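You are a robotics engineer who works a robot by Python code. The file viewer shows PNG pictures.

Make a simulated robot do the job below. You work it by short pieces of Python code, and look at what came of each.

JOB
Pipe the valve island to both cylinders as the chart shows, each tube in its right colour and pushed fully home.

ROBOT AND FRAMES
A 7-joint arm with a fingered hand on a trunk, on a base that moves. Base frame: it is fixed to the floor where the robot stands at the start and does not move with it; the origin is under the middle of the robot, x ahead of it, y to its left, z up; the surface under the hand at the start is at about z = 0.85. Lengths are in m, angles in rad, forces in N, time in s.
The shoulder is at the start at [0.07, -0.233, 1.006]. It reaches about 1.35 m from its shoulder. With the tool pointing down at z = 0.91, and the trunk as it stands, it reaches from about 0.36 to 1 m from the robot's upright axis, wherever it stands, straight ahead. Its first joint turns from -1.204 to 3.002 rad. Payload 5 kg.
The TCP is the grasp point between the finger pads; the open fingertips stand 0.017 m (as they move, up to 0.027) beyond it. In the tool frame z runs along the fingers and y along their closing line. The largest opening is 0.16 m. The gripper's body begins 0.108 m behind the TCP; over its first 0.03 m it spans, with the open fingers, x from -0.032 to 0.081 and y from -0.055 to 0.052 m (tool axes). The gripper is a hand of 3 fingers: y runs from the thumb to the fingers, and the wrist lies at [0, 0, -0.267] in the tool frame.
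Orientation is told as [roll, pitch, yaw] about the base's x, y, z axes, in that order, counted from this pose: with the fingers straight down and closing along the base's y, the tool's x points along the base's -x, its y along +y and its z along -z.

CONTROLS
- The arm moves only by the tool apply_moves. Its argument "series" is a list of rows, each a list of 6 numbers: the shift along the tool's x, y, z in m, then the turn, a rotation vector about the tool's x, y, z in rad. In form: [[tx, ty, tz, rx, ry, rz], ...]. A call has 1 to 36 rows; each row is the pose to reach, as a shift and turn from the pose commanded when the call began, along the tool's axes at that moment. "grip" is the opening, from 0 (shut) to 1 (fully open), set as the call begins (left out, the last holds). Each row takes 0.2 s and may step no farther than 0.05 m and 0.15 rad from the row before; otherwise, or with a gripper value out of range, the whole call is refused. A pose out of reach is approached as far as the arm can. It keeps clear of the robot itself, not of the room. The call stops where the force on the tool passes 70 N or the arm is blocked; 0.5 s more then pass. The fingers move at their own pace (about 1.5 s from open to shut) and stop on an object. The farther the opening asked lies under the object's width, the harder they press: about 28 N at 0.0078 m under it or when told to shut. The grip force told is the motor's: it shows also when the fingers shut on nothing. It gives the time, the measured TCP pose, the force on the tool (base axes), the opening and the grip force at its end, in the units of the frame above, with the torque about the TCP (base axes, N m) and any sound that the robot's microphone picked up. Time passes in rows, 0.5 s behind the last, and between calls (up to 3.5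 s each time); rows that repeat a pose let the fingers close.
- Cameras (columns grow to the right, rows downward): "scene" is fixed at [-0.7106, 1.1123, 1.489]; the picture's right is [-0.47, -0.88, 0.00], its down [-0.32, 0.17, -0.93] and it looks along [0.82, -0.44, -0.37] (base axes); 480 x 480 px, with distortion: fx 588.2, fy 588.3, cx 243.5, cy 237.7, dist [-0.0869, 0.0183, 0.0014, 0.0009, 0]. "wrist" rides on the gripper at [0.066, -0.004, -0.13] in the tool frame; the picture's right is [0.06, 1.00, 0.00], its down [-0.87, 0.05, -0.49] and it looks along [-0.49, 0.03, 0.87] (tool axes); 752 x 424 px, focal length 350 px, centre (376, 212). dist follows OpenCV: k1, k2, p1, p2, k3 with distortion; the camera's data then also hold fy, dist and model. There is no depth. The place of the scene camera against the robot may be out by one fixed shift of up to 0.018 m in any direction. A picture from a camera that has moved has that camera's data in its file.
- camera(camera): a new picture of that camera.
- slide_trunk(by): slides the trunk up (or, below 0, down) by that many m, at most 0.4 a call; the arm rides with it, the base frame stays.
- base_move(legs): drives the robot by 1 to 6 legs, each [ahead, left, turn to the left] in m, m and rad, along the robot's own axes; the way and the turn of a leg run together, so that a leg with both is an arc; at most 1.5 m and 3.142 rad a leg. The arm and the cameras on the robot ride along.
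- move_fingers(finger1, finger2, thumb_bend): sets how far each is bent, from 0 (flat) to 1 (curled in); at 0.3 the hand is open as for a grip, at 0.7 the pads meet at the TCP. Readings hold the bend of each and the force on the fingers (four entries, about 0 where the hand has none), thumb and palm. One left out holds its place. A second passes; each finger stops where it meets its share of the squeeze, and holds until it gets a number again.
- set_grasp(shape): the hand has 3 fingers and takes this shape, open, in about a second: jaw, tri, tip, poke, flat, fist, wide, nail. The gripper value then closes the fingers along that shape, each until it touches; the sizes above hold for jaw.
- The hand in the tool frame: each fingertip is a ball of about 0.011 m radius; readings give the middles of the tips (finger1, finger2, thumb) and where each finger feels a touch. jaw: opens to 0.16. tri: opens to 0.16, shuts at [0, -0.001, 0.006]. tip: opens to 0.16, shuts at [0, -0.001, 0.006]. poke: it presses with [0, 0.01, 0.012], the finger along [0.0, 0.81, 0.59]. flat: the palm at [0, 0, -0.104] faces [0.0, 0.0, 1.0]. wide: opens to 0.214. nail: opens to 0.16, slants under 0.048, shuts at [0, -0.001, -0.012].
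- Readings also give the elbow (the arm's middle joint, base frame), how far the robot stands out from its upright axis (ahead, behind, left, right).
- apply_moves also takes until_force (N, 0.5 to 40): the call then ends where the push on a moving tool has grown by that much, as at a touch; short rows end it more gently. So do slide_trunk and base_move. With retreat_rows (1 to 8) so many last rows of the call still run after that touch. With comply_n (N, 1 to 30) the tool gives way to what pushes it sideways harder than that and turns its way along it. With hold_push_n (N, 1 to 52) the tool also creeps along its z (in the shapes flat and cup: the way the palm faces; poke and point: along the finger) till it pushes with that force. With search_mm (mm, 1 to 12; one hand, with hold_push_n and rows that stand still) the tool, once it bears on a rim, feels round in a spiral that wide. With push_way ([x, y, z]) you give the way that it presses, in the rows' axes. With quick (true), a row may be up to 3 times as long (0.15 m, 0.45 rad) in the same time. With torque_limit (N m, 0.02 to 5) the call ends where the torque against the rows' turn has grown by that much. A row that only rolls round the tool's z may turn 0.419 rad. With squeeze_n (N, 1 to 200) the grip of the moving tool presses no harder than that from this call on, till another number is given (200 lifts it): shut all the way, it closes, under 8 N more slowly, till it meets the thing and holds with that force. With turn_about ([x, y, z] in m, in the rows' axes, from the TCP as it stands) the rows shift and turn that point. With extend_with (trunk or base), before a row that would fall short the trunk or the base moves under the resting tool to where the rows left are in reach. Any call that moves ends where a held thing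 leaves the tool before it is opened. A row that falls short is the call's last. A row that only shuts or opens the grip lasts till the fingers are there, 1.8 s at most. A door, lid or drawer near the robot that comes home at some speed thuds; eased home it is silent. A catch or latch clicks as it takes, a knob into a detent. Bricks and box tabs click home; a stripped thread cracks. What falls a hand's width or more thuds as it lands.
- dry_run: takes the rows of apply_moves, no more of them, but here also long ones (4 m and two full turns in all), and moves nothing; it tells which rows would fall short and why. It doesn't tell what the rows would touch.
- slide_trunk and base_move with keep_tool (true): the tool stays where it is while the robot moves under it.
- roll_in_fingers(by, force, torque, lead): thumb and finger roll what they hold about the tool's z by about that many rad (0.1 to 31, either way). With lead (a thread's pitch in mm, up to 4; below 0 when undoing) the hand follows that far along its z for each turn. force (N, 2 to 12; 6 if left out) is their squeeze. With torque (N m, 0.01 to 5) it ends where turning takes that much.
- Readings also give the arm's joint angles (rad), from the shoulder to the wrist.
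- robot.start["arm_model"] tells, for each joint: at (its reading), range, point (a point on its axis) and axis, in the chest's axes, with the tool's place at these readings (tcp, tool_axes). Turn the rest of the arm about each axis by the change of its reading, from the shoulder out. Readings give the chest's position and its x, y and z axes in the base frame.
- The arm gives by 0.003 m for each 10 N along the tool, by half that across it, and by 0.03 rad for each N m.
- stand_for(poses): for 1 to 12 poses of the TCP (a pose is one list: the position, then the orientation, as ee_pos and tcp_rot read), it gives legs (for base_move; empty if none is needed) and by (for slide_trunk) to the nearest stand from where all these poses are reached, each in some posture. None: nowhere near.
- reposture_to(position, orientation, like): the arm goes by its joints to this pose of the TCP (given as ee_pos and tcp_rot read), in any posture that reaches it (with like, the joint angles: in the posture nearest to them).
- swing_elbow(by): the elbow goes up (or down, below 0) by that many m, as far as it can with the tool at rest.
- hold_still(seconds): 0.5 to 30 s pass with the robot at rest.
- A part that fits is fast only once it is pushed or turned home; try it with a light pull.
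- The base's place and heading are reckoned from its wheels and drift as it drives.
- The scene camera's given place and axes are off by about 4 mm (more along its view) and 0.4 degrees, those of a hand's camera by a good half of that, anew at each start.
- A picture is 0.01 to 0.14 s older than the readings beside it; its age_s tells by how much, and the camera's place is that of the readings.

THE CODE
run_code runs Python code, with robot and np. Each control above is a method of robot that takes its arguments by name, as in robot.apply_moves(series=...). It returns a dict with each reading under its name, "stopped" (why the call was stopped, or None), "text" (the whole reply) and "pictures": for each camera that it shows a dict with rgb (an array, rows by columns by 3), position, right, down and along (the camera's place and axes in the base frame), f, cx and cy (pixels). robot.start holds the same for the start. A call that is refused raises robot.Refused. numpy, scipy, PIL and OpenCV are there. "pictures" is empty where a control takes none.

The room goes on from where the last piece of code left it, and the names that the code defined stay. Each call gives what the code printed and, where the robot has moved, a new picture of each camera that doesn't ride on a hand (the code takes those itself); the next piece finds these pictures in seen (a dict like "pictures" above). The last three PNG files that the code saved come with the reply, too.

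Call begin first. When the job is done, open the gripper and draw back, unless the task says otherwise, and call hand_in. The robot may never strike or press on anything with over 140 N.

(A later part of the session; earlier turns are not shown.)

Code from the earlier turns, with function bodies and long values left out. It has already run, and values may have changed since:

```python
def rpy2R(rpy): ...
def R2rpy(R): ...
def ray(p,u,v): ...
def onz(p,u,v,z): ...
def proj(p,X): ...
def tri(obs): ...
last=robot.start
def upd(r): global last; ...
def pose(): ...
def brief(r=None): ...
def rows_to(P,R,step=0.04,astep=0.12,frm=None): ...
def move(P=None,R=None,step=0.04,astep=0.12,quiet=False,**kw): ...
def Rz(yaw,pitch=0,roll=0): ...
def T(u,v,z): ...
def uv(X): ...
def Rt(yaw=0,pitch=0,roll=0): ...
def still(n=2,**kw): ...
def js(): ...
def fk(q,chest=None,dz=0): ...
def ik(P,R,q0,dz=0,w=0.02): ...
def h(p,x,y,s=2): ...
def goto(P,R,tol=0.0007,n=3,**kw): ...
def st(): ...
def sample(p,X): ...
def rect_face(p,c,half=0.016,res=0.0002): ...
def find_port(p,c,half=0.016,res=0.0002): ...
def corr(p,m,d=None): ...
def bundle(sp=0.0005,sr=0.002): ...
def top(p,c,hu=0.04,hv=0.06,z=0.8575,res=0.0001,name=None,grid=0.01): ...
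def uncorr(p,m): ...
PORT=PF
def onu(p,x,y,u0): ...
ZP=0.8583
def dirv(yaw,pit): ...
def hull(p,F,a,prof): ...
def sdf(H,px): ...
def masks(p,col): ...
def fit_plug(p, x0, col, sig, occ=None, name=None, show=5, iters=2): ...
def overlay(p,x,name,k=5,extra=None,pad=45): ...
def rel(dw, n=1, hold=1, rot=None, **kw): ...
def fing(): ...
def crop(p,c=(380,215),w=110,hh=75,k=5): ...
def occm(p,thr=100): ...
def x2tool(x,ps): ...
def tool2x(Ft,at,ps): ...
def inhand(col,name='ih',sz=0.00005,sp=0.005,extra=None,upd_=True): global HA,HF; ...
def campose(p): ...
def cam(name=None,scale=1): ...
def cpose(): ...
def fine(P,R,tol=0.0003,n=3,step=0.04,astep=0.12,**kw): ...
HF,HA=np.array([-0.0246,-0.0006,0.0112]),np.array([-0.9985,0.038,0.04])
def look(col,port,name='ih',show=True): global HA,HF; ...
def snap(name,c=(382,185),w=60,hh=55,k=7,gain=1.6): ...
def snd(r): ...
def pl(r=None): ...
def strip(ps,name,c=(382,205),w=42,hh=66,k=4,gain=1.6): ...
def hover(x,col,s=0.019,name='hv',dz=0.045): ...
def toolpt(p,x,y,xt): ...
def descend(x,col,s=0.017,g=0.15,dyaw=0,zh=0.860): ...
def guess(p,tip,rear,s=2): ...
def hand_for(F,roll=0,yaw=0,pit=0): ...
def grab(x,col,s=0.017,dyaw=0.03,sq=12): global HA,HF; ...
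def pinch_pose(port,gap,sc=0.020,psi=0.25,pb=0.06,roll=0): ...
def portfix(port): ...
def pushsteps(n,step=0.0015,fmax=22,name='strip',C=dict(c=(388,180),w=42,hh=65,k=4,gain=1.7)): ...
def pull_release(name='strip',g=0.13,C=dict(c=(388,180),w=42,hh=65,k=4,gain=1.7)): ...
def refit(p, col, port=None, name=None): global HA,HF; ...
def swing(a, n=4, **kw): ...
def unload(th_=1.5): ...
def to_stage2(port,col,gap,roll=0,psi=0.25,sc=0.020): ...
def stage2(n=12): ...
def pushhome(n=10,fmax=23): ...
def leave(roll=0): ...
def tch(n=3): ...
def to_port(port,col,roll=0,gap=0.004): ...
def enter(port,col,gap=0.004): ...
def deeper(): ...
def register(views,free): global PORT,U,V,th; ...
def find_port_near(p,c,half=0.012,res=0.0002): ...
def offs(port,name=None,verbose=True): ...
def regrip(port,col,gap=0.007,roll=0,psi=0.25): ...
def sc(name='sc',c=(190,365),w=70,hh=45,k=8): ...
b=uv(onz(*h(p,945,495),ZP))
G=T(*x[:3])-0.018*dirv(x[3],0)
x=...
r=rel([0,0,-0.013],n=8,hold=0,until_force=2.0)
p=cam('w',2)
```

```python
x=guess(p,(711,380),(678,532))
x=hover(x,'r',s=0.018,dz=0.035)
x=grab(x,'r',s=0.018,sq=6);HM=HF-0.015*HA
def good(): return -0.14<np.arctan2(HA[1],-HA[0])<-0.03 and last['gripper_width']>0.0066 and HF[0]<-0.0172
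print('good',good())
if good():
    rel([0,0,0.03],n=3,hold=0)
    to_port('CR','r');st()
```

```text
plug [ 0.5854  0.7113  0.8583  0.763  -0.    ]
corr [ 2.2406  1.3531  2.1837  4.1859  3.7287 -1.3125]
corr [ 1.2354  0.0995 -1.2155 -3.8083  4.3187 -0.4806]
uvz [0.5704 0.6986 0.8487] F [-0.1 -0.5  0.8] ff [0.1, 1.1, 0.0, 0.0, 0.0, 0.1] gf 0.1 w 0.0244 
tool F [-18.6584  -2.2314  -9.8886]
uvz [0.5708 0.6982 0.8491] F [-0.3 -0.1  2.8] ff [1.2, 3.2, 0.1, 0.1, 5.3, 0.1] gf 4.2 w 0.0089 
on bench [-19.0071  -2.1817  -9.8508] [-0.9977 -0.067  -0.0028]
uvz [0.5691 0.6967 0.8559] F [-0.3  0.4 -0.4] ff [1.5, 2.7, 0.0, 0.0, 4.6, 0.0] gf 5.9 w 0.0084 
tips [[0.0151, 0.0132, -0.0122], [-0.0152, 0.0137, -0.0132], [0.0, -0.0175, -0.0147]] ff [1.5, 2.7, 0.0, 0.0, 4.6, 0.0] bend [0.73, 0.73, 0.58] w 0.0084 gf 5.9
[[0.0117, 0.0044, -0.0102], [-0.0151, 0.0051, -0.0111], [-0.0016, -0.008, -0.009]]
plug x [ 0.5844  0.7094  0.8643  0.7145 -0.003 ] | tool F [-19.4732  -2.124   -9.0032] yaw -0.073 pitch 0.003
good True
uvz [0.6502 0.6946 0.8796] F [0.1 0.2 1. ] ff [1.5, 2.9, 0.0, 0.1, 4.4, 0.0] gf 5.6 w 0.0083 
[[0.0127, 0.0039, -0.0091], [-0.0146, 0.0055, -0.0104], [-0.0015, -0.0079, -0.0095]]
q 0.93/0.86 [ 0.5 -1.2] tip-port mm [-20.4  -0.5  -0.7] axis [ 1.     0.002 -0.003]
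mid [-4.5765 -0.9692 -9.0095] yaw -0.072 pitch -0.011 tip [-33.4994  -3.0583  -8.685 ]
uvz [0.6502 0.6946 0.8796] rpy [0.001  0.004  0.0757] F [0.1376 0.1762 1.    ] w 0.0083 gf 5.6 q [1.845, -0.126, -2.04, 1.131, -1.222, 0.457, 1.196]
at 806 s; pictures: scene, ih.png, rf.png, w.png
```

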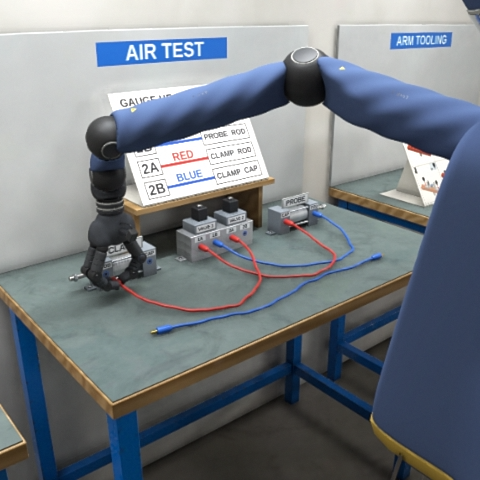

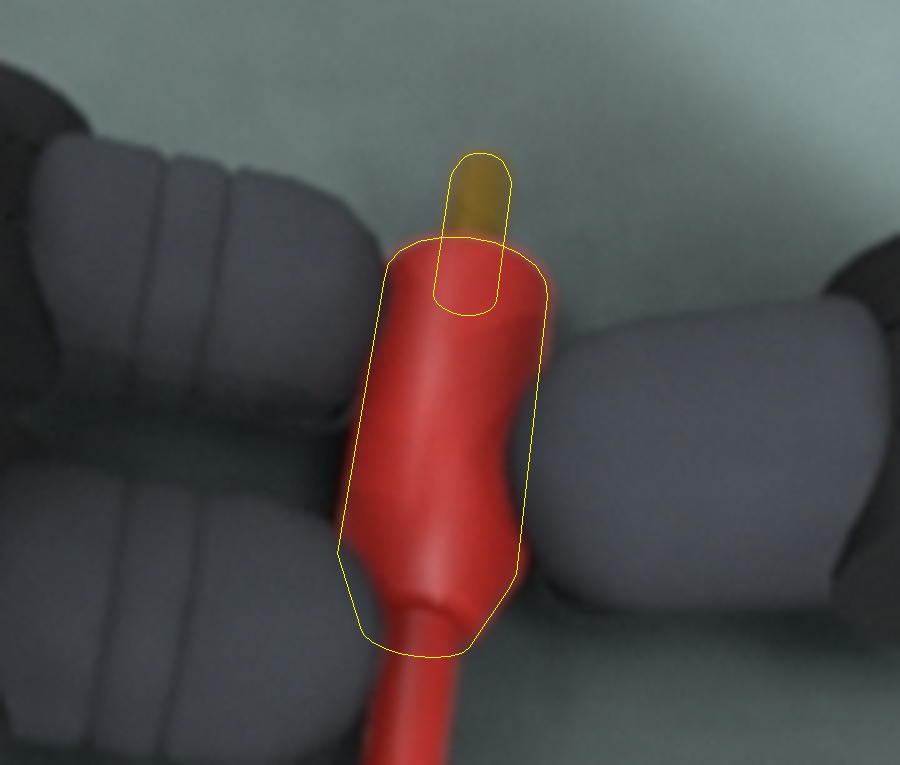

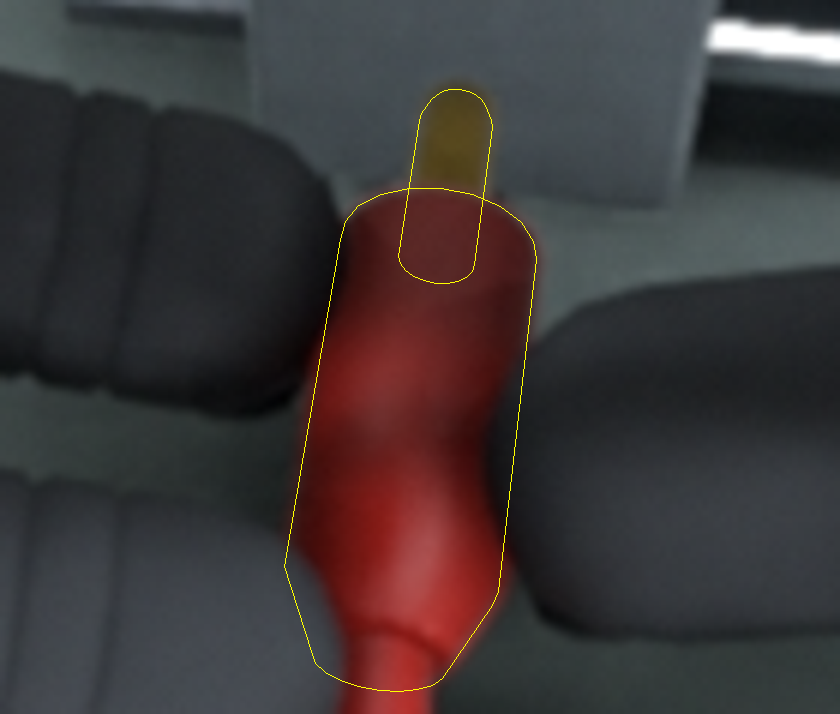

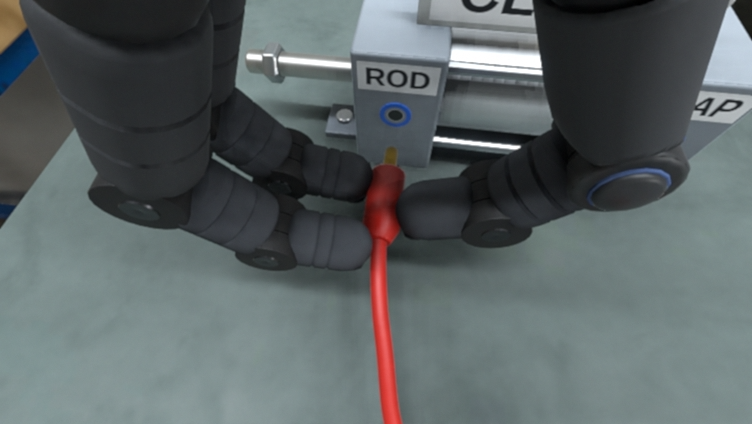

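```python
P,R=pinch_pose('CR',-0.004);t=robot.dry_run(series=rows_to(P,R,0.02,0.1))['text'].split('\n')[0];print(t)
if 'every row' in t: enter('CR','r')
```

```text
every row is in reach
q 0.93/0.86 [ 0.1 -1.2] tip-port mm [-20.3  -0.4  -1. ] axis [ 1.     0.002 -0.017]
q 0.89/0.69 [ 0.5 -0.8] tip-port mm [-3.8 -0.5  0.7] axis [ 1.     0.002 -0.015]
uvz [0.6732 0.6947 0.8806] F [-2.1  0.3 -0.3] ff [1.5, 2.7, 0.0, 0.0, 4.5, 0.0] gf 5.8 w 0.0083 
q 0.81/0.31 [-0.   0.3] tip-port mm [ 3.5 -0.2  0.5] axis [ 1.     0.001 -0.016]
uvz [0.6736 0.6946 0.8804] F [-3.7  0.2 -0.1] ff [1.6, 3.1, 0.0, 0.0, 4.5, 0.1] gf 5.9 w 0.0083 
uvz [0.6723 0.6953 0.8813] F [-4.2 -0.1  0.4] ff [1.7, 2.6, 0.0, 0.0, 4.9, 0.0] gf 6.1 w 0.0083 
uvz [0.6761 0.6947 0.8812] F [-3.3  0.6  0.3] ff [1.7, 3.3, 0.1, 0.0, 4.2, 0.1] gf 5.8 w 0.0082 
uvz [0.6775 0.6952 0.881 ] F [-4.5  0.6  0.1] ff [1.9, 2.8, 0.0, 0.1, 4.4, 0.1] gf 5.7 w 0.0082 
uvz [0.6784 0.695  0.8808] F [-4.5  0.2  0.2] ff [2.4, 2.9, 0.0, 0.0, 4.2, 0.0] gf 6.0 w 0.0083 
[[0.0116, 0.0043, -0.0094], [-0.0164, 0.0067, -0.01], [-0.0014, -0.0075, -0.0095]]
at 816 s; pictures: scene, strip.png
```

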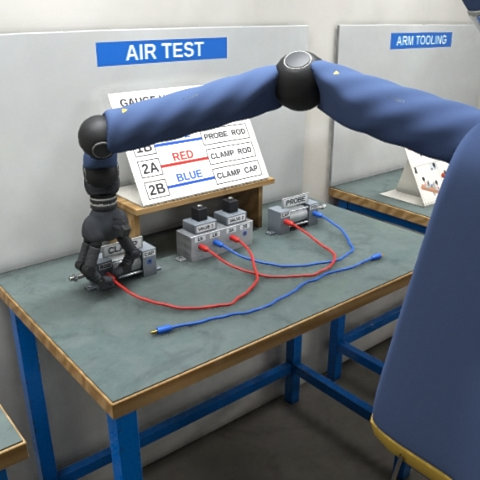

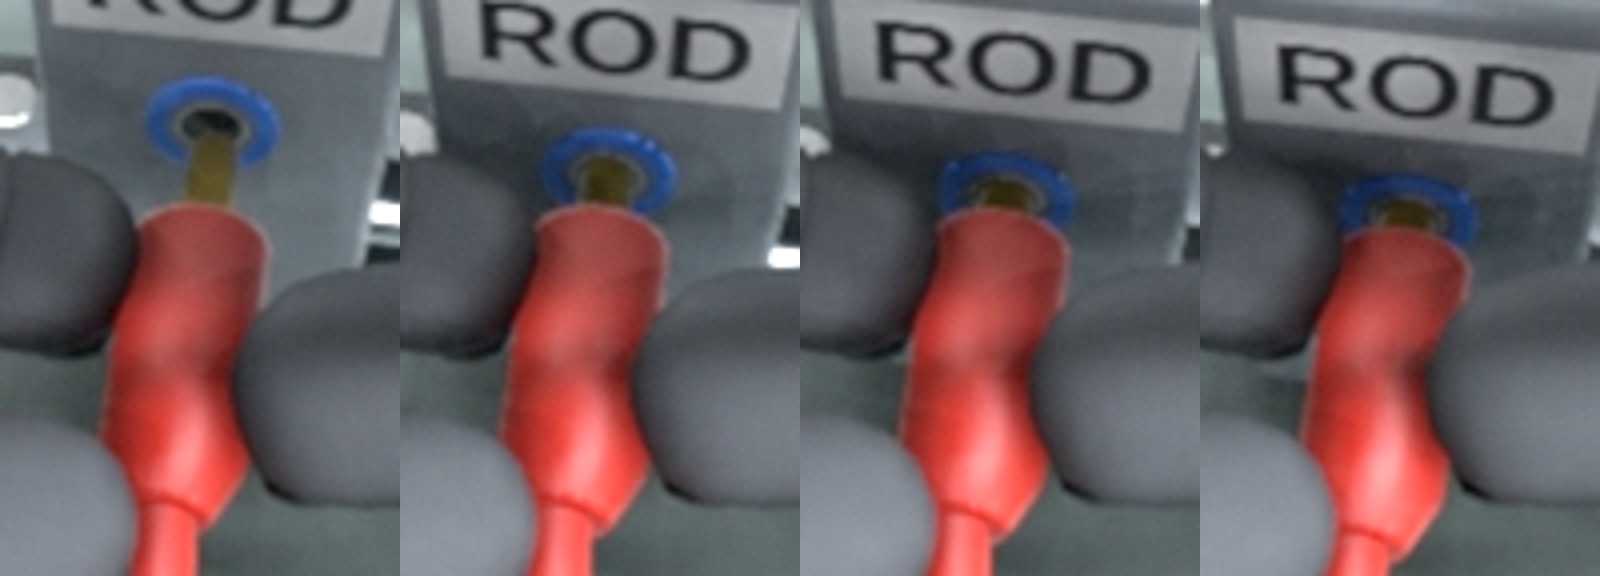

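```python
def finish(port,col,roll=0,psi=0.25,pb=0.06):
    unload();still(4,grip=0.13)
    rel([-0.003,0,0],n=2,hold=0)
    P,R=pinch_pose(port,0.007,psi=psi,pb=pb,roll=roll)
    rows=rows_to(P,R,0.003,0.05,frm=(portfix(port),cpose()[1]))
    upd(robot.apply_moves(series=rows+[rows[-1]]*2,until_force=3));pl()
    for i in range(2):
        p=cam('rg',0)
        x=fit_plug(p,np.r_[PORT[port]-[0.007,0,0],0,0],col,[0.01,0.01,1e-5,1,1e-4],occ=occm(p,70));overlay(p,x,'rg',6,pad=35)
        Ft,at=x2tool(x,p['pose']);pp=Ft-0.02*at;d=pp-[-0.0075,-0.0005,-0.0118];print('pinch pt',pp*1000,'gap',PORT[port][0]-x[0])
        if np.linalg.norm(d)<0.0015 or np.linalg.norm(d)>0.004 or i: break
        upd(robot.apply_moves(series=[list(map(float,d))+[0,0,0]]*3))
    if np.linalg.norm(d)<0.002:
        still(5,grip=0.0,squeeze_n=16);pl()
        return pushhome(15)
ok=finish('CR','r')
```

```text
uvz [0.678  0.6947 0.8806] F [-0.9  0.6  0.5] ff [1.8, 3.1, 0.0, 0.0, 3.9, 0.0] gf 4.4 w 0.0083 
uvz [0.6694 0.6933 0.8752] F [-0.1 -0.1 -0.5] ff [0.0, 0.1, 0.1, 0.1, 0.0, 0.0] gf 0.0 w 0.0207 
pinch pt [ -7.6659  -1.3338 -13.0273] gap 0.00718384555674445
uvz [0.6692 0.6931 0.8751] F [-1.   0.5  0.1] ff [0.0, 7.4, 0.1, 0.1, 14.7, 0.0] gf 15.9 w 0.0041 
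uvz [0.6694 0.6938 0.8749] F [-3.5 -1.4 -0.1] ff [0.1, 8.0, 0.1, 0.1, 16.2, 0.1] gf 16.2 w 0.0035 
uvz [0.6702 0.6934 0.8755] F [-6.7 -1.7  0.4] ff [0.0, 8.0, 0.0, 0.1, 16.0, 0.1] gf 16.3 w 0.0033 
uvz [0.6707 0.6933 0.8754] F [-8.8 -0.5  0.5] ff [0.0, 8.5, 0.0, 0.0, 16.2, 0.0] gf 16.5 w 0.0033 
uvz [0.6709 0.6937 0.8744] F [-12.1  -1.5   0.9] ff [0.1, 8.4, 0.0, 0.1, 16.6, 0.0] gf 15.8 w 0.0034 
uvz [0.6729 0.6925 0.8757] F [-10.5  -0.7   0.5] ff [0.0, 8.7, 0.0, 0.0, 16.8, 0.0] gf 16.1 w 0.003 
uvz [0.6764 0.6933 0.8755] F [-10.   -0.3   0.1] ff [0.0, 9.1, 0.0, 0.1, 16.5, 0.0] gf 15.9 w 0.003 
    ['heard: snap']
uvz [0.6767 0.6932 0.8753] F [-10.   -0.1   0.9] ff [0.0, 9.1, 0.0, 0.0, 16.3, 0.1] gf 15.9 w 0.003 
uvz [0.6769 0.6937 0.8757] F [-13.4  -0.8   0.6] ff [0.0, 8.5, 0.1, 0.1, 16.5, 0.0] gf 16.4 w 0.003 
uvz [0.6776 0.6933 0.8755] F [-19.   -1.4   1.1] ff [0.0, 8.6, 0.0, 0.0, 16.9, 0.0] gf 16.2 w 0.0032 
snap True [None, [-0.0126, 0.0039, -0.012], [-0.0021, -0.0074, -0.0145]]
at 830 s; pictures: scene, rg.png, strip.png
```

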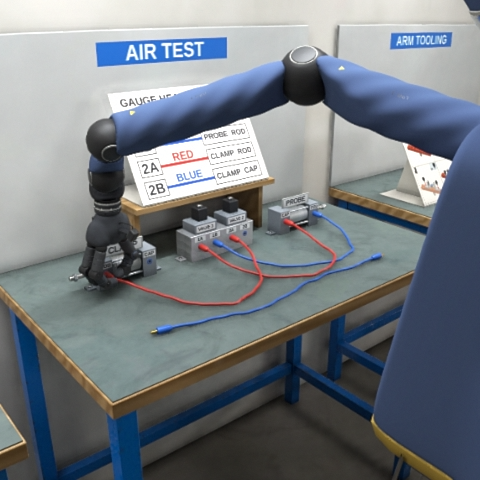

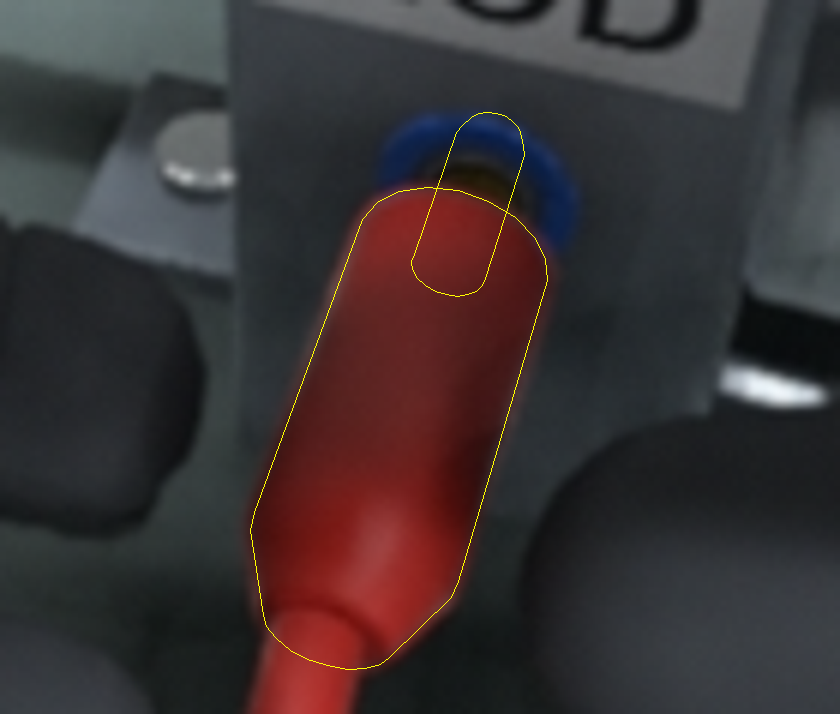

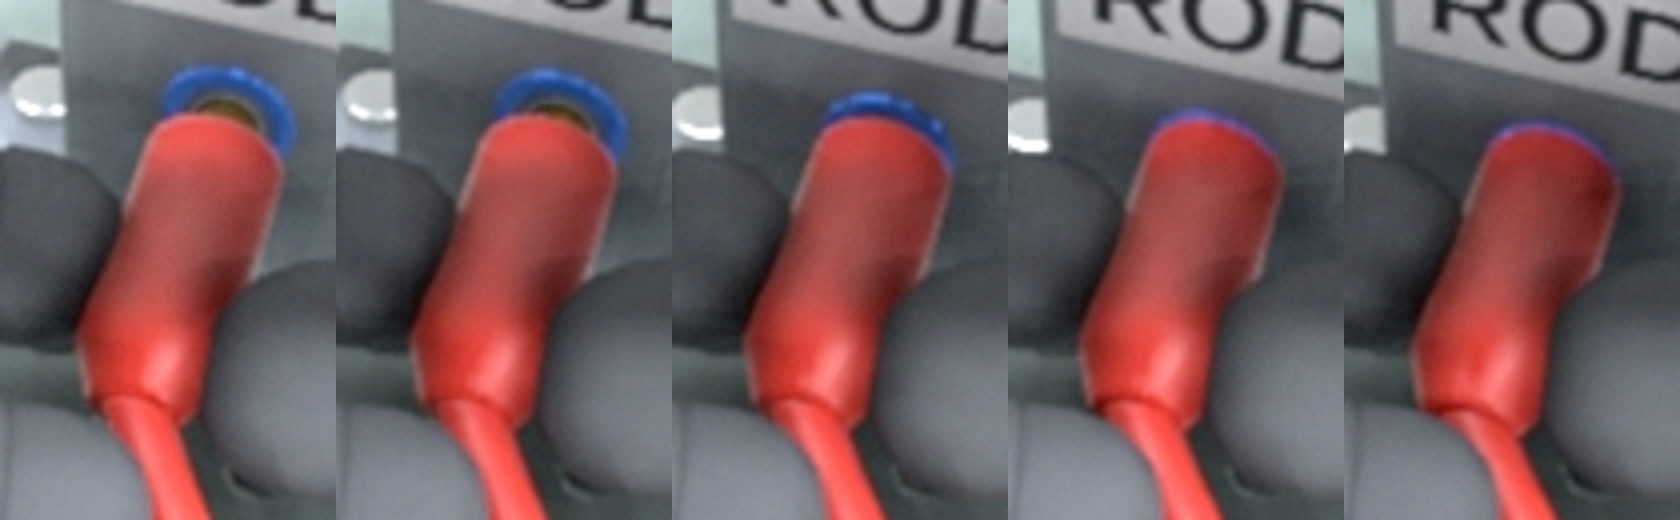

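```python
rel([0.001,0,0],n=1,hold=2);pl()
pull_release();leave()
move(T(0.50,0.68,0.98),Rt(0.8),quiet=True,grip=0.15)
x=hover(np.array([0.441,0.712,ZP,1.5,0]),'b',s=0.018,dz=0.05);st();p=cam('w',1)
```

```text
uvz [0.678  0.6935 0.8754] F [-21.   -1.9   2.1] ff [0.2, 8.3, 0.0, 0.1, 17.1, 0.0] gf 15.6 w 0.0032 
uvz [0.6751 0.6924 0.8767] F [4.8 2.7 0.7] ff [0.0, 10.4, 0.0, 0.1, 14.4, 0.1] gf 16.1 w 0.0029 
uvz [0.6769 0.6921 0.8765] F [0.3 0.5 0.1] ff [0.0, 0.1, 0.0, 0.1, 0.1, 0.0] gf 0.2 w 0.0221 
uvz [0.6558 0.694  0.9289] F [ 0.3  1.  -0.8] ff [0.0, 0.0, 0.0, 0.0, 0.0, 0.0] gf 0.0 w 0.0221 
plug [ 0.4491  0.7112  0.8583  1.3739 -0.    ]
uvz [0.4423 0.6926 0.9077] rpy [0.002  0.     1.4967] F [-0.5001 -0.001   0.09  ] w 0.0233 gf 0.1 q [2.065, -0.049, -2.049, 1.749, -0.995, 0.4, 0.295]
at 844 s; pictures: scene, strip.png, hv.png, w.png
```

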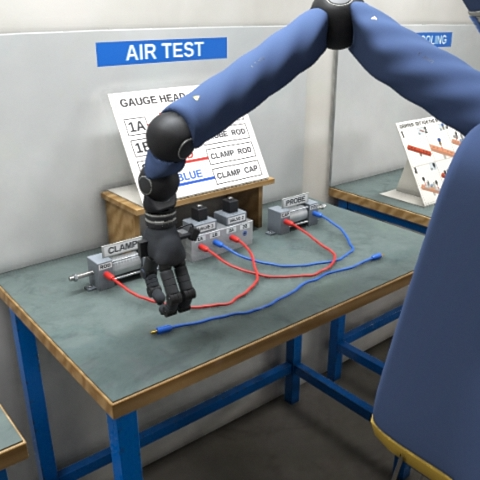

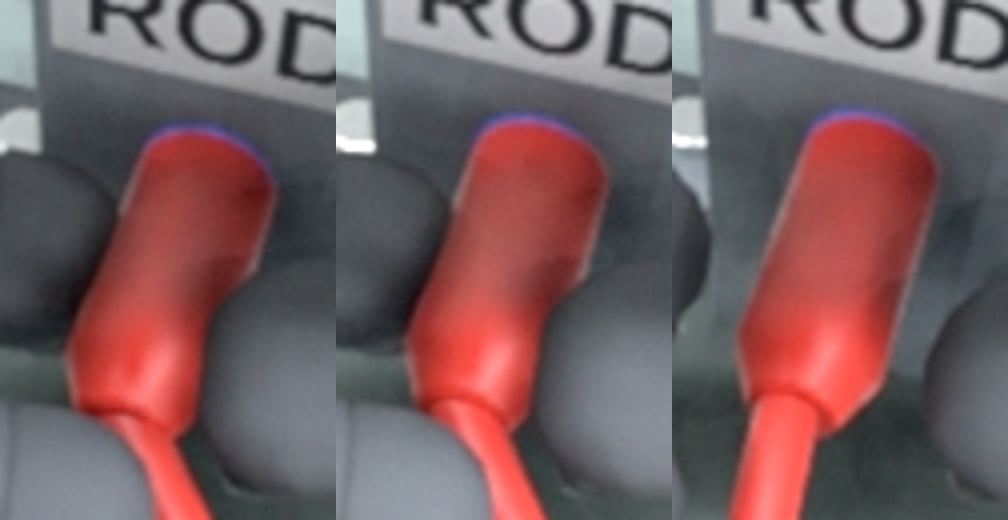

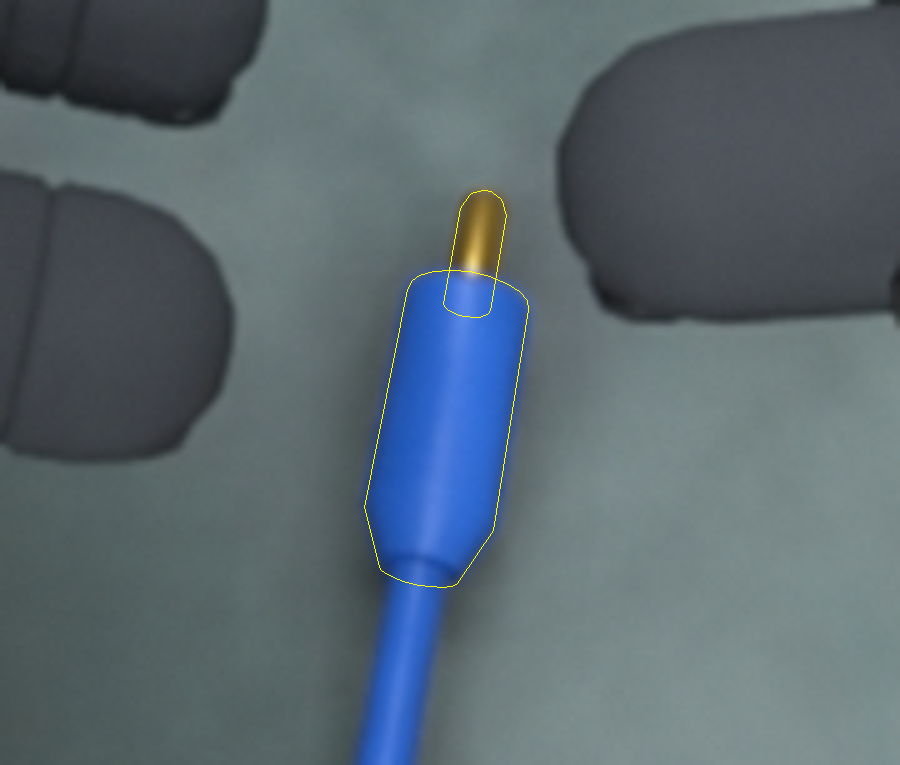

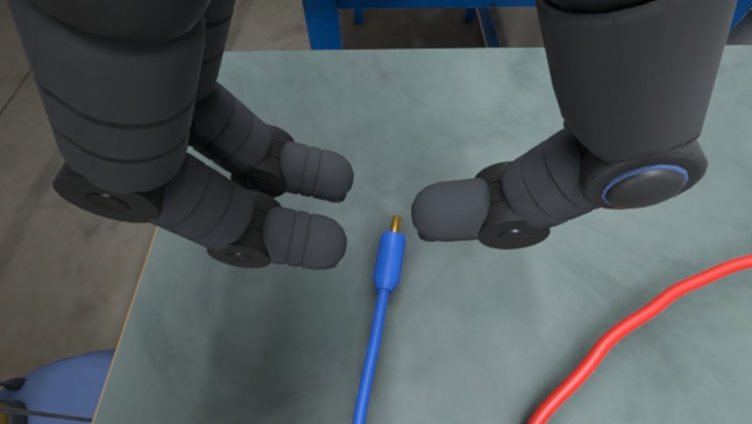

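```python
x=grab(x,'b',s=0.018,sq=6);HM=HF-0.015*HA
print('good',good())
if good():
    rel([0,0,0.055],n=4,hold=0)
    move(T(0.56,0.655,0.915),Rt(0.9),step=0.025,astep=0.1,quiet=True);pl()
    move(T(0.60,0.60,0.90),Rt(0.4),step=0.02,astep=0.1,quiet=True);pl()
    to_port('CC','b');st()
```

```text
corr [ 1.8429 -1.0099  1.0862 -1.9782  1.1434 -3.1657]
corr [-0.0153  0.5516 -0.0563  0.9035 -4.2367 -3.2798]
uvz [0.4453 0.6929 0.8486] F [ 0.4 -0.2  0.1] ff [0.1, 0.0, 0.0, 0.0, 0.3, 0.0] gf 0.0 w 0.024 
tool F [-17.4524  -1.2564  -9.6914]
uvz [0.4458 0.6927 0.8481] F [-0.1  0.2  3.1] ff [1.6, 3.3, 0.0, 0.0, 5.2, 0.0] gf 5.2 w 0.0094 
on bench [-17.7109  -1.8779 -10.1392] [-0.9973 -0.0727 -0.0046]
uvz [0.4454 0.6937 0.8553] F [-0.8 -0.1  0. ] ff [1.8, 2.3, 0.0, 0.0, 4.3, 0.0] gf 5.9 w 0.0088 
tips [[0.0154, 0.0129, -0.0118], [-0.0146, 0.0132, -0.0117], [-0.0002, -0.018, -0.0127]] ff [1.8, 2.3, 0.0, 0.0, 4.3, 0.0] bend [0.73, 0.73, 0.58] w 0.0088 gf 5.9
[[0.0118, 0.0053, -0.0112], [-0.0149, 0.0046, -0.0101], [-0.0009, -0.0076, -0.0109]]
plug x [ 0.4505  0.7108  0.8639  1.3377 -0.0002] | tool F [-18.3044  -1.8282  -9.0033] yaw -0.062 pitch 0.005
good True
uvz [0.5583 0.6541 0.9154] F [ 0.9 -0.7  0. ] ff [1.7, 2.4, 0.0, 0.0, 4.3, 0.0] gf 4.5 w 0.0085 
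uvz [0.6004 0.6014 0.8994] F [-0.5  0.2  0. ] ff [1.8, 2.4, 0.0, 0.0, 4.2, 0.0] gf 4.5 w 0.0085 
uvz [0.6511 0.5737 0.8824] F [-0.9  0.2 -1. ] ff [1.6, 2.6, 0.0, 0.0, 4.3, 0.1] gf 4.5 w 0.0085 
[[0.0122, 0.0044, -0.0101], [-0.015, 0.0055, -0.0109], [-0.0009, -0.0073, -0.0106]]
q 0.93/0.87 [ 0.1 -0.9] tip-port mm [-20.2   0.1   0.9] axis [ 1.     0.004 -0.008]
mid [-3.3946 -1.1263 -8.9921] yaw -0.070 pitch -0.008 tip [-32.3231  -3.15    -8.7714]
uvz [0.6511 0.5737 0.8824] rpy [0.     0.013  0.0667] F [-0.8822  0.1782 -1.    ] w 0.0085 gf 4.5 q [1.876, 0.072, -2.056, 1.325, -1.197, 0.412, 1.185]
at 863 s; pictures: scene, ih.png, rf.png, w.png
```

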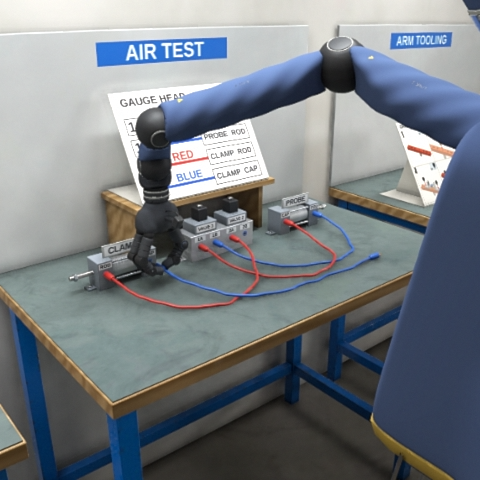

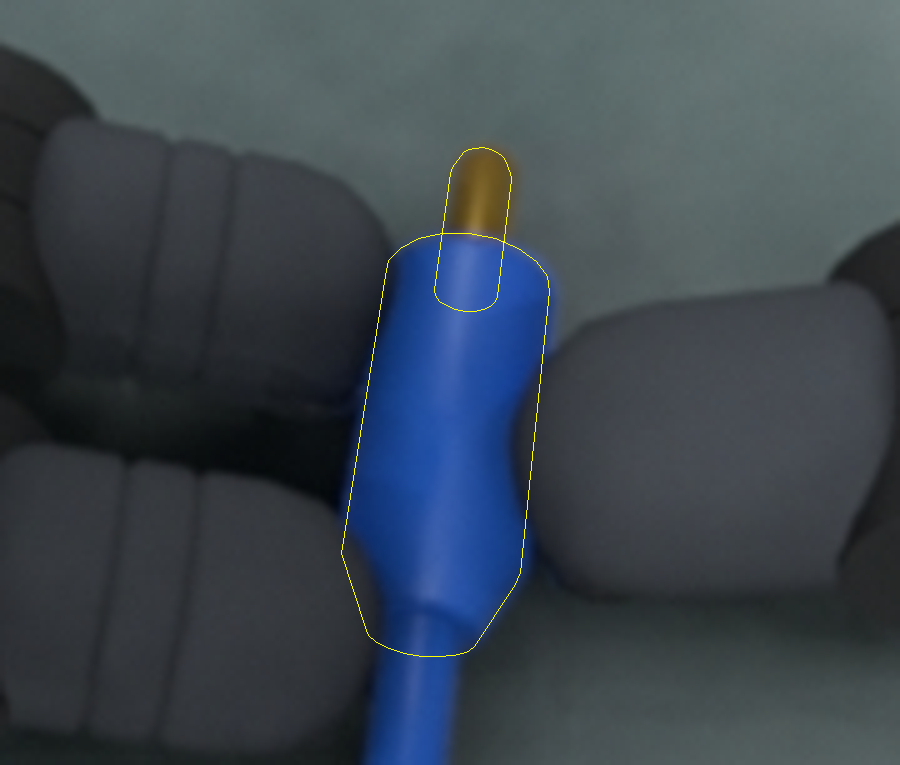

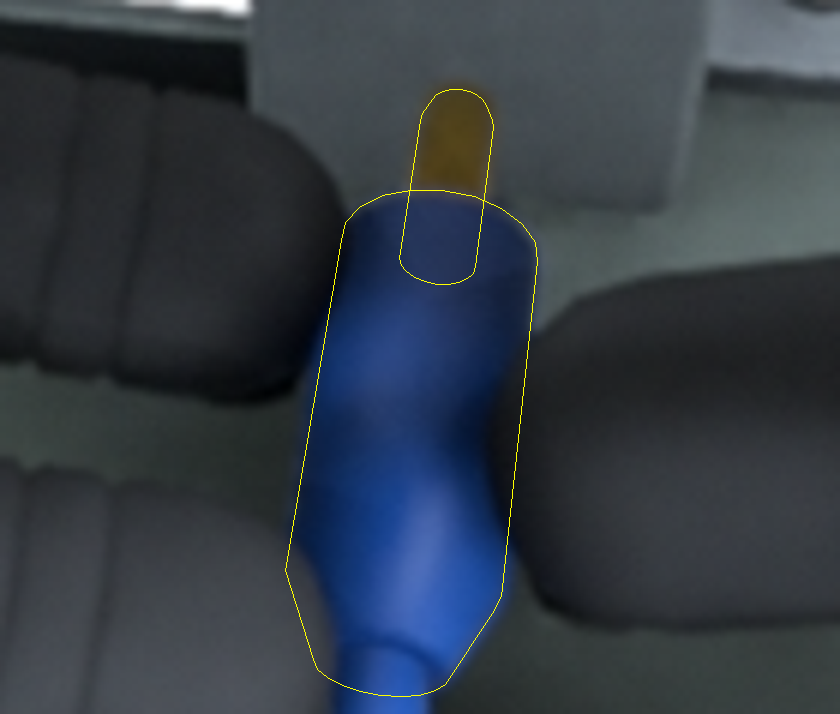

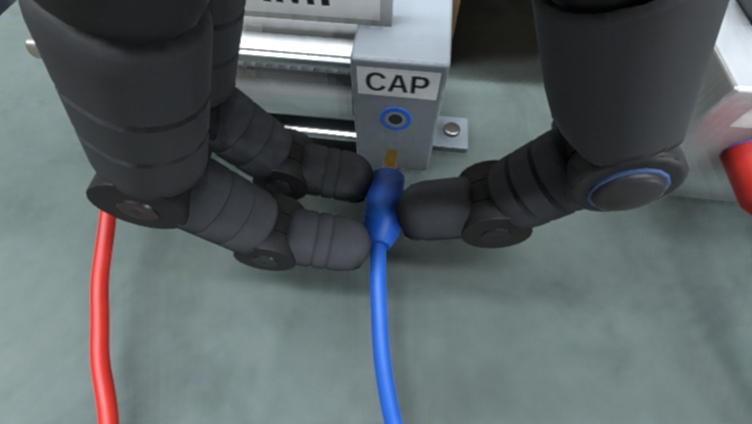

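```python
enter('CC','b')
```

```text
q 0.93/0.87 [ 0.1 -0.9] tip-port mm [-20.2  -0.3   0.6] axis [ 1.    -0.004 -0.02 ]
q 0.91/0.74 [ 0.  -0.6] tip-port mm [-2.4 -0.1 -1.7] axis [ 1.    -0.003 -0.021]
q 0.92/0.71 [ 0.  -0.9] tip-port mm [-4.7 -0.3  1.3] axis [ 1.    -0.005 -0.019]
uvz [0.674  0.5761 0.8801] F [-2.2 -0.4 -0.3] ff [2.3, 2.7, 0.0, 0.0, 5.1, 0.0] gf 5.9 w 0.0081 
q 0.78/0.32 [ 0.  -0.3] tip-port mm [ 3.5  0.7 -0.5] axis [ 1.    -0.003 -0.019]
uvz [0.6758 0.575  0.881 ] F [-4.4 -0.1  0. ] ff [2.5, 2.9, 0.1, 0.0, 5.1, 0.0] gf 6.6 w 0.0084 
uvz [0.6772 0.5752 0.8805] F [-2.5  0.  -0.6] ff [2.4, 2.6, 0.0, 0.0, 4.8, 0.1] gf 6.1 w 0.0084 
uvz [0.6782 0.5759 0.8798] F [-5.2 -0.5  0. ] ff [2.7, 2.6, 0.1, 0.0, 5.2, 0.1] gf 6.6 w 0.0084 
uvz [0.6779 0.5758 0.8809] F [-6.7 -0.5  0.6] ff [3.3, 3.2, 0.0, 0.0, 5.5, 0.0] gf 5.5 w 0.0084 
[[0.0126, 0.0055, -0.0092], [-0.0176, 0.0072, -0.0105], [-0.0009, -0.0077, -0.0109]]
at 874 s; pictures: scene, strip.png
```

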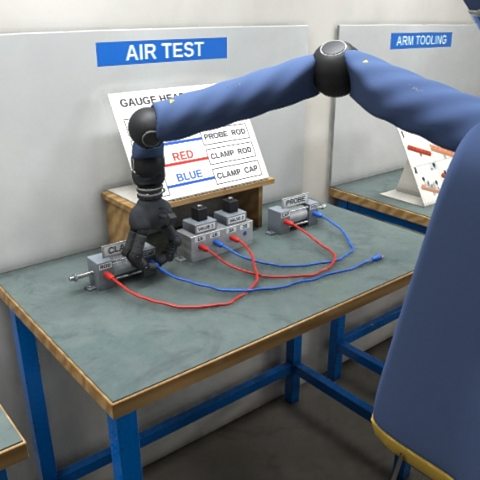

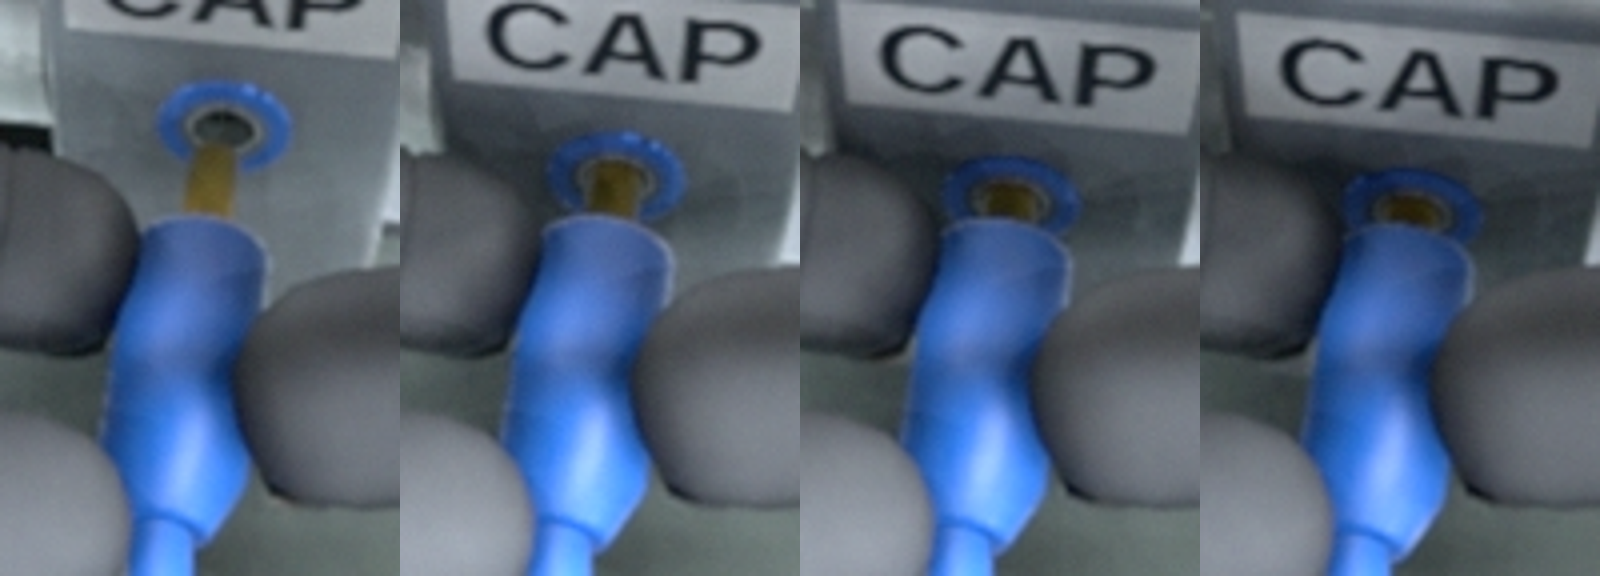

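```python
ok=finish('CC','b')
```

```text
uvz [0.6772 0.5742 0.8807] F [ 0.4 -0.   1.1] ff [1.8, 3.1, 0.0, 0.1, 4.6, 0.0] gf 3.9 w 0.0083 
uvz [0.6701 0.5742 0.8779] F [ 0.1 -0.3 -0.3] ff [0.1, 0.0, 0.0, 0.0, 0.0, 0.0] gf 0.0 w 0.0199 
pinch pt [ -6.9856  -1.6283 -12.2964] gap 0.0070824831968125945
uvz [0.67   0.5738 0.8782] F [-0.8  0.3  0.4] ff [0.0, 7.7, 0.0, 0.0, 15.0, 0.0] gf 15.5 w 0.0042 
uvz [0.6702 0.5739 0.8783] F [-4.8 -1.1  1. ] ff [0.0, 8.5, 0.0, 0.0, 15.9, 0.1] gf 16.0 w 0.0036 
uvz [0.6706 0.5742 0.8781] F [-7.3 -1.5  0.8] ff [0.1, 8.1, 0.0, 0.0, 16.5, 0.0] gf 16.2 w 0.0036 
uvz [0.6718 0.5729 0.8772] F [-8.5 -0.9  0.4] ff [0.0, 8.6, 0.1, 0.0, 16.2, 0.0] gf 15.6 w 0.0036 
uvz [0.6728 0.5729 0.8776] F [-14.   -1.    1.5] ff [0.0, 8.3, 0.1, 0.0, 18.3, 0.1] gf 16.0 w 0.0037 
uvz [0.6767 0.5723 0.8782] F [-7.9 -0.5  0.9] ff [0.1, 8.9, 0.0, 0.1, 17.4, 0.0] gf 15.3 w 0.0037 
    ['heard: snap']
uvz [0.6765 0.573  0.8771] F [-10.1  -0.4   0.6] ff [0.3, 8.9, 0.0, 0.0, 17.3, 0.0] gf 16.0 w 0.0037 
uvz [0.677  0.5728 0.8781] F [-10.7  -0.6   1.4] ff [0.4, 9.0, 0.1, 0.0, 17.3, 0.0] gf 15.9 w 0.0037 
uvz [0.6774 0.5726 0.8784] F [-14.8   0.7   1.3] ff [0.6, 9.3, 0.0, 0.1, 16.5, 0.0] gf 16.1 w 0.0037 
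uvz [0.6776 0.5736 0.8787] F [-18.4  -0.    0.2] ff [1.5, 9.0, 0.1, 0.0, 16.3, 0.0] gf 15.6 w 0.0035 
snap True [[0.0062, 0.0045, -0.0103], [-0.0128, 0.005, -0.0111], [-0.0025, -0.0078, -0.0115]]
at 889 s; pictures: scene, rg.png, strip.png
```

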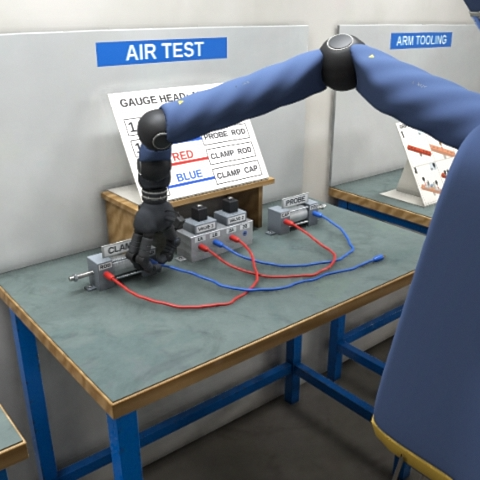

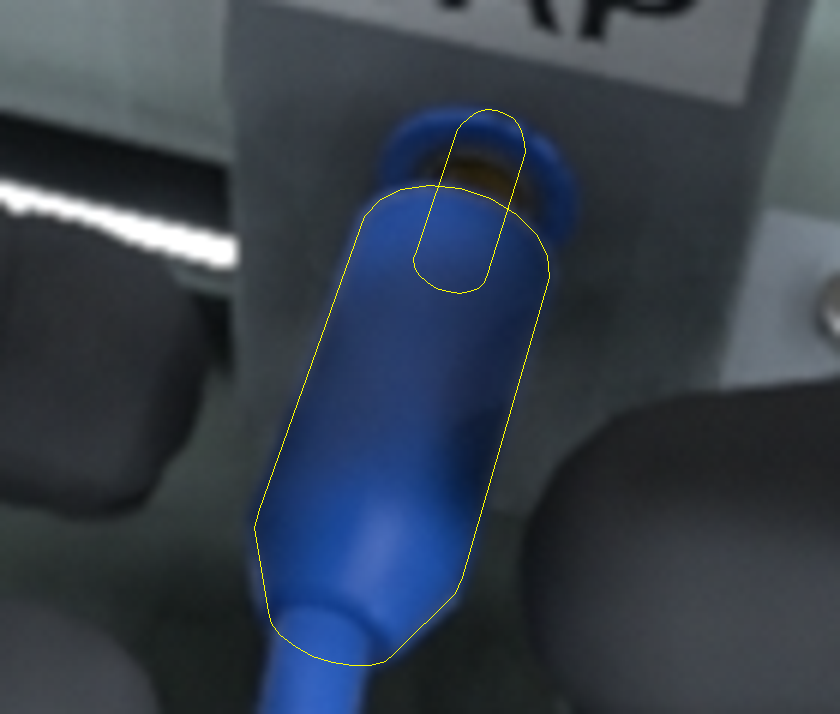

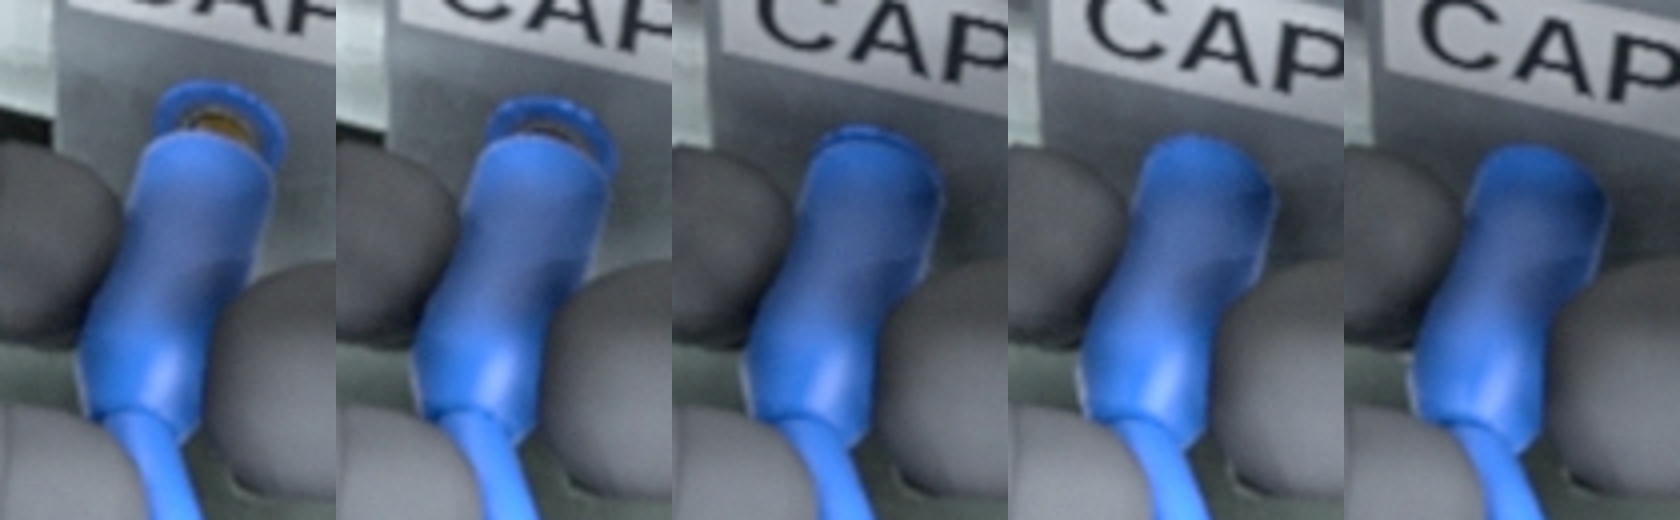

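```python
rel([0.001,0,0],n=1,hold=2);pl()
pull_release();leave()
move(T(0.52,0.35,0.99),Rt(-0.5),quiet=True,grip=0.15)
move(T(0.40,0.10,0.96),Rt(-1.5),quiet=True)
x=hover(np.array([0.392,0.045,ZP,-1.55,0]),'b',s=0.018,dz=0.06);st();p=cam('w',2)
```

```text
uvz [0.6778 0.5736 0.8785] F [-19.   -0.6   1.3] ff [1.7, 9.2, 0.1, 0.1, 16.8, 0.0] gf 16.0 w 0.0035 
uvz [0.6772 0.5713 0.8786] F [6.5 2.2 0.3] ff [0.1, 9.7, 0.1, 0.1, 15.8, 0.0] gf 16.8 w 0.0035 
uvz [0.677  0.5712 0.8788] F [-0.2  0.3  0. ] ff [0.1, 0.1, 0.1, 0.0, 0.0, 0.0] gf 0.1 w 0.0217 
uvz [0.6573 0.5732 0.9312] F [-0.8 -0.  -0.1] ff [0.1, 0.1, 0.0, 0.0, 0.0, 0.1] gf 0.1 w 0.0217 
plug [ 0.4034  0.0425  0.8583 -1.6044 -0.    ]
uvz [0.3905 0.064  0.9176] rpy [ 0.001  -0.002  -1.5533] F [0.4203 0.313  0.1   ] w 0.0231 gf 0.1 q [2.206, 1.091, -2.227, 2.152, -1.358, 0.182, 2.536]
at 906 s; pictures: scene, strip.png, hv.png, w.png
```

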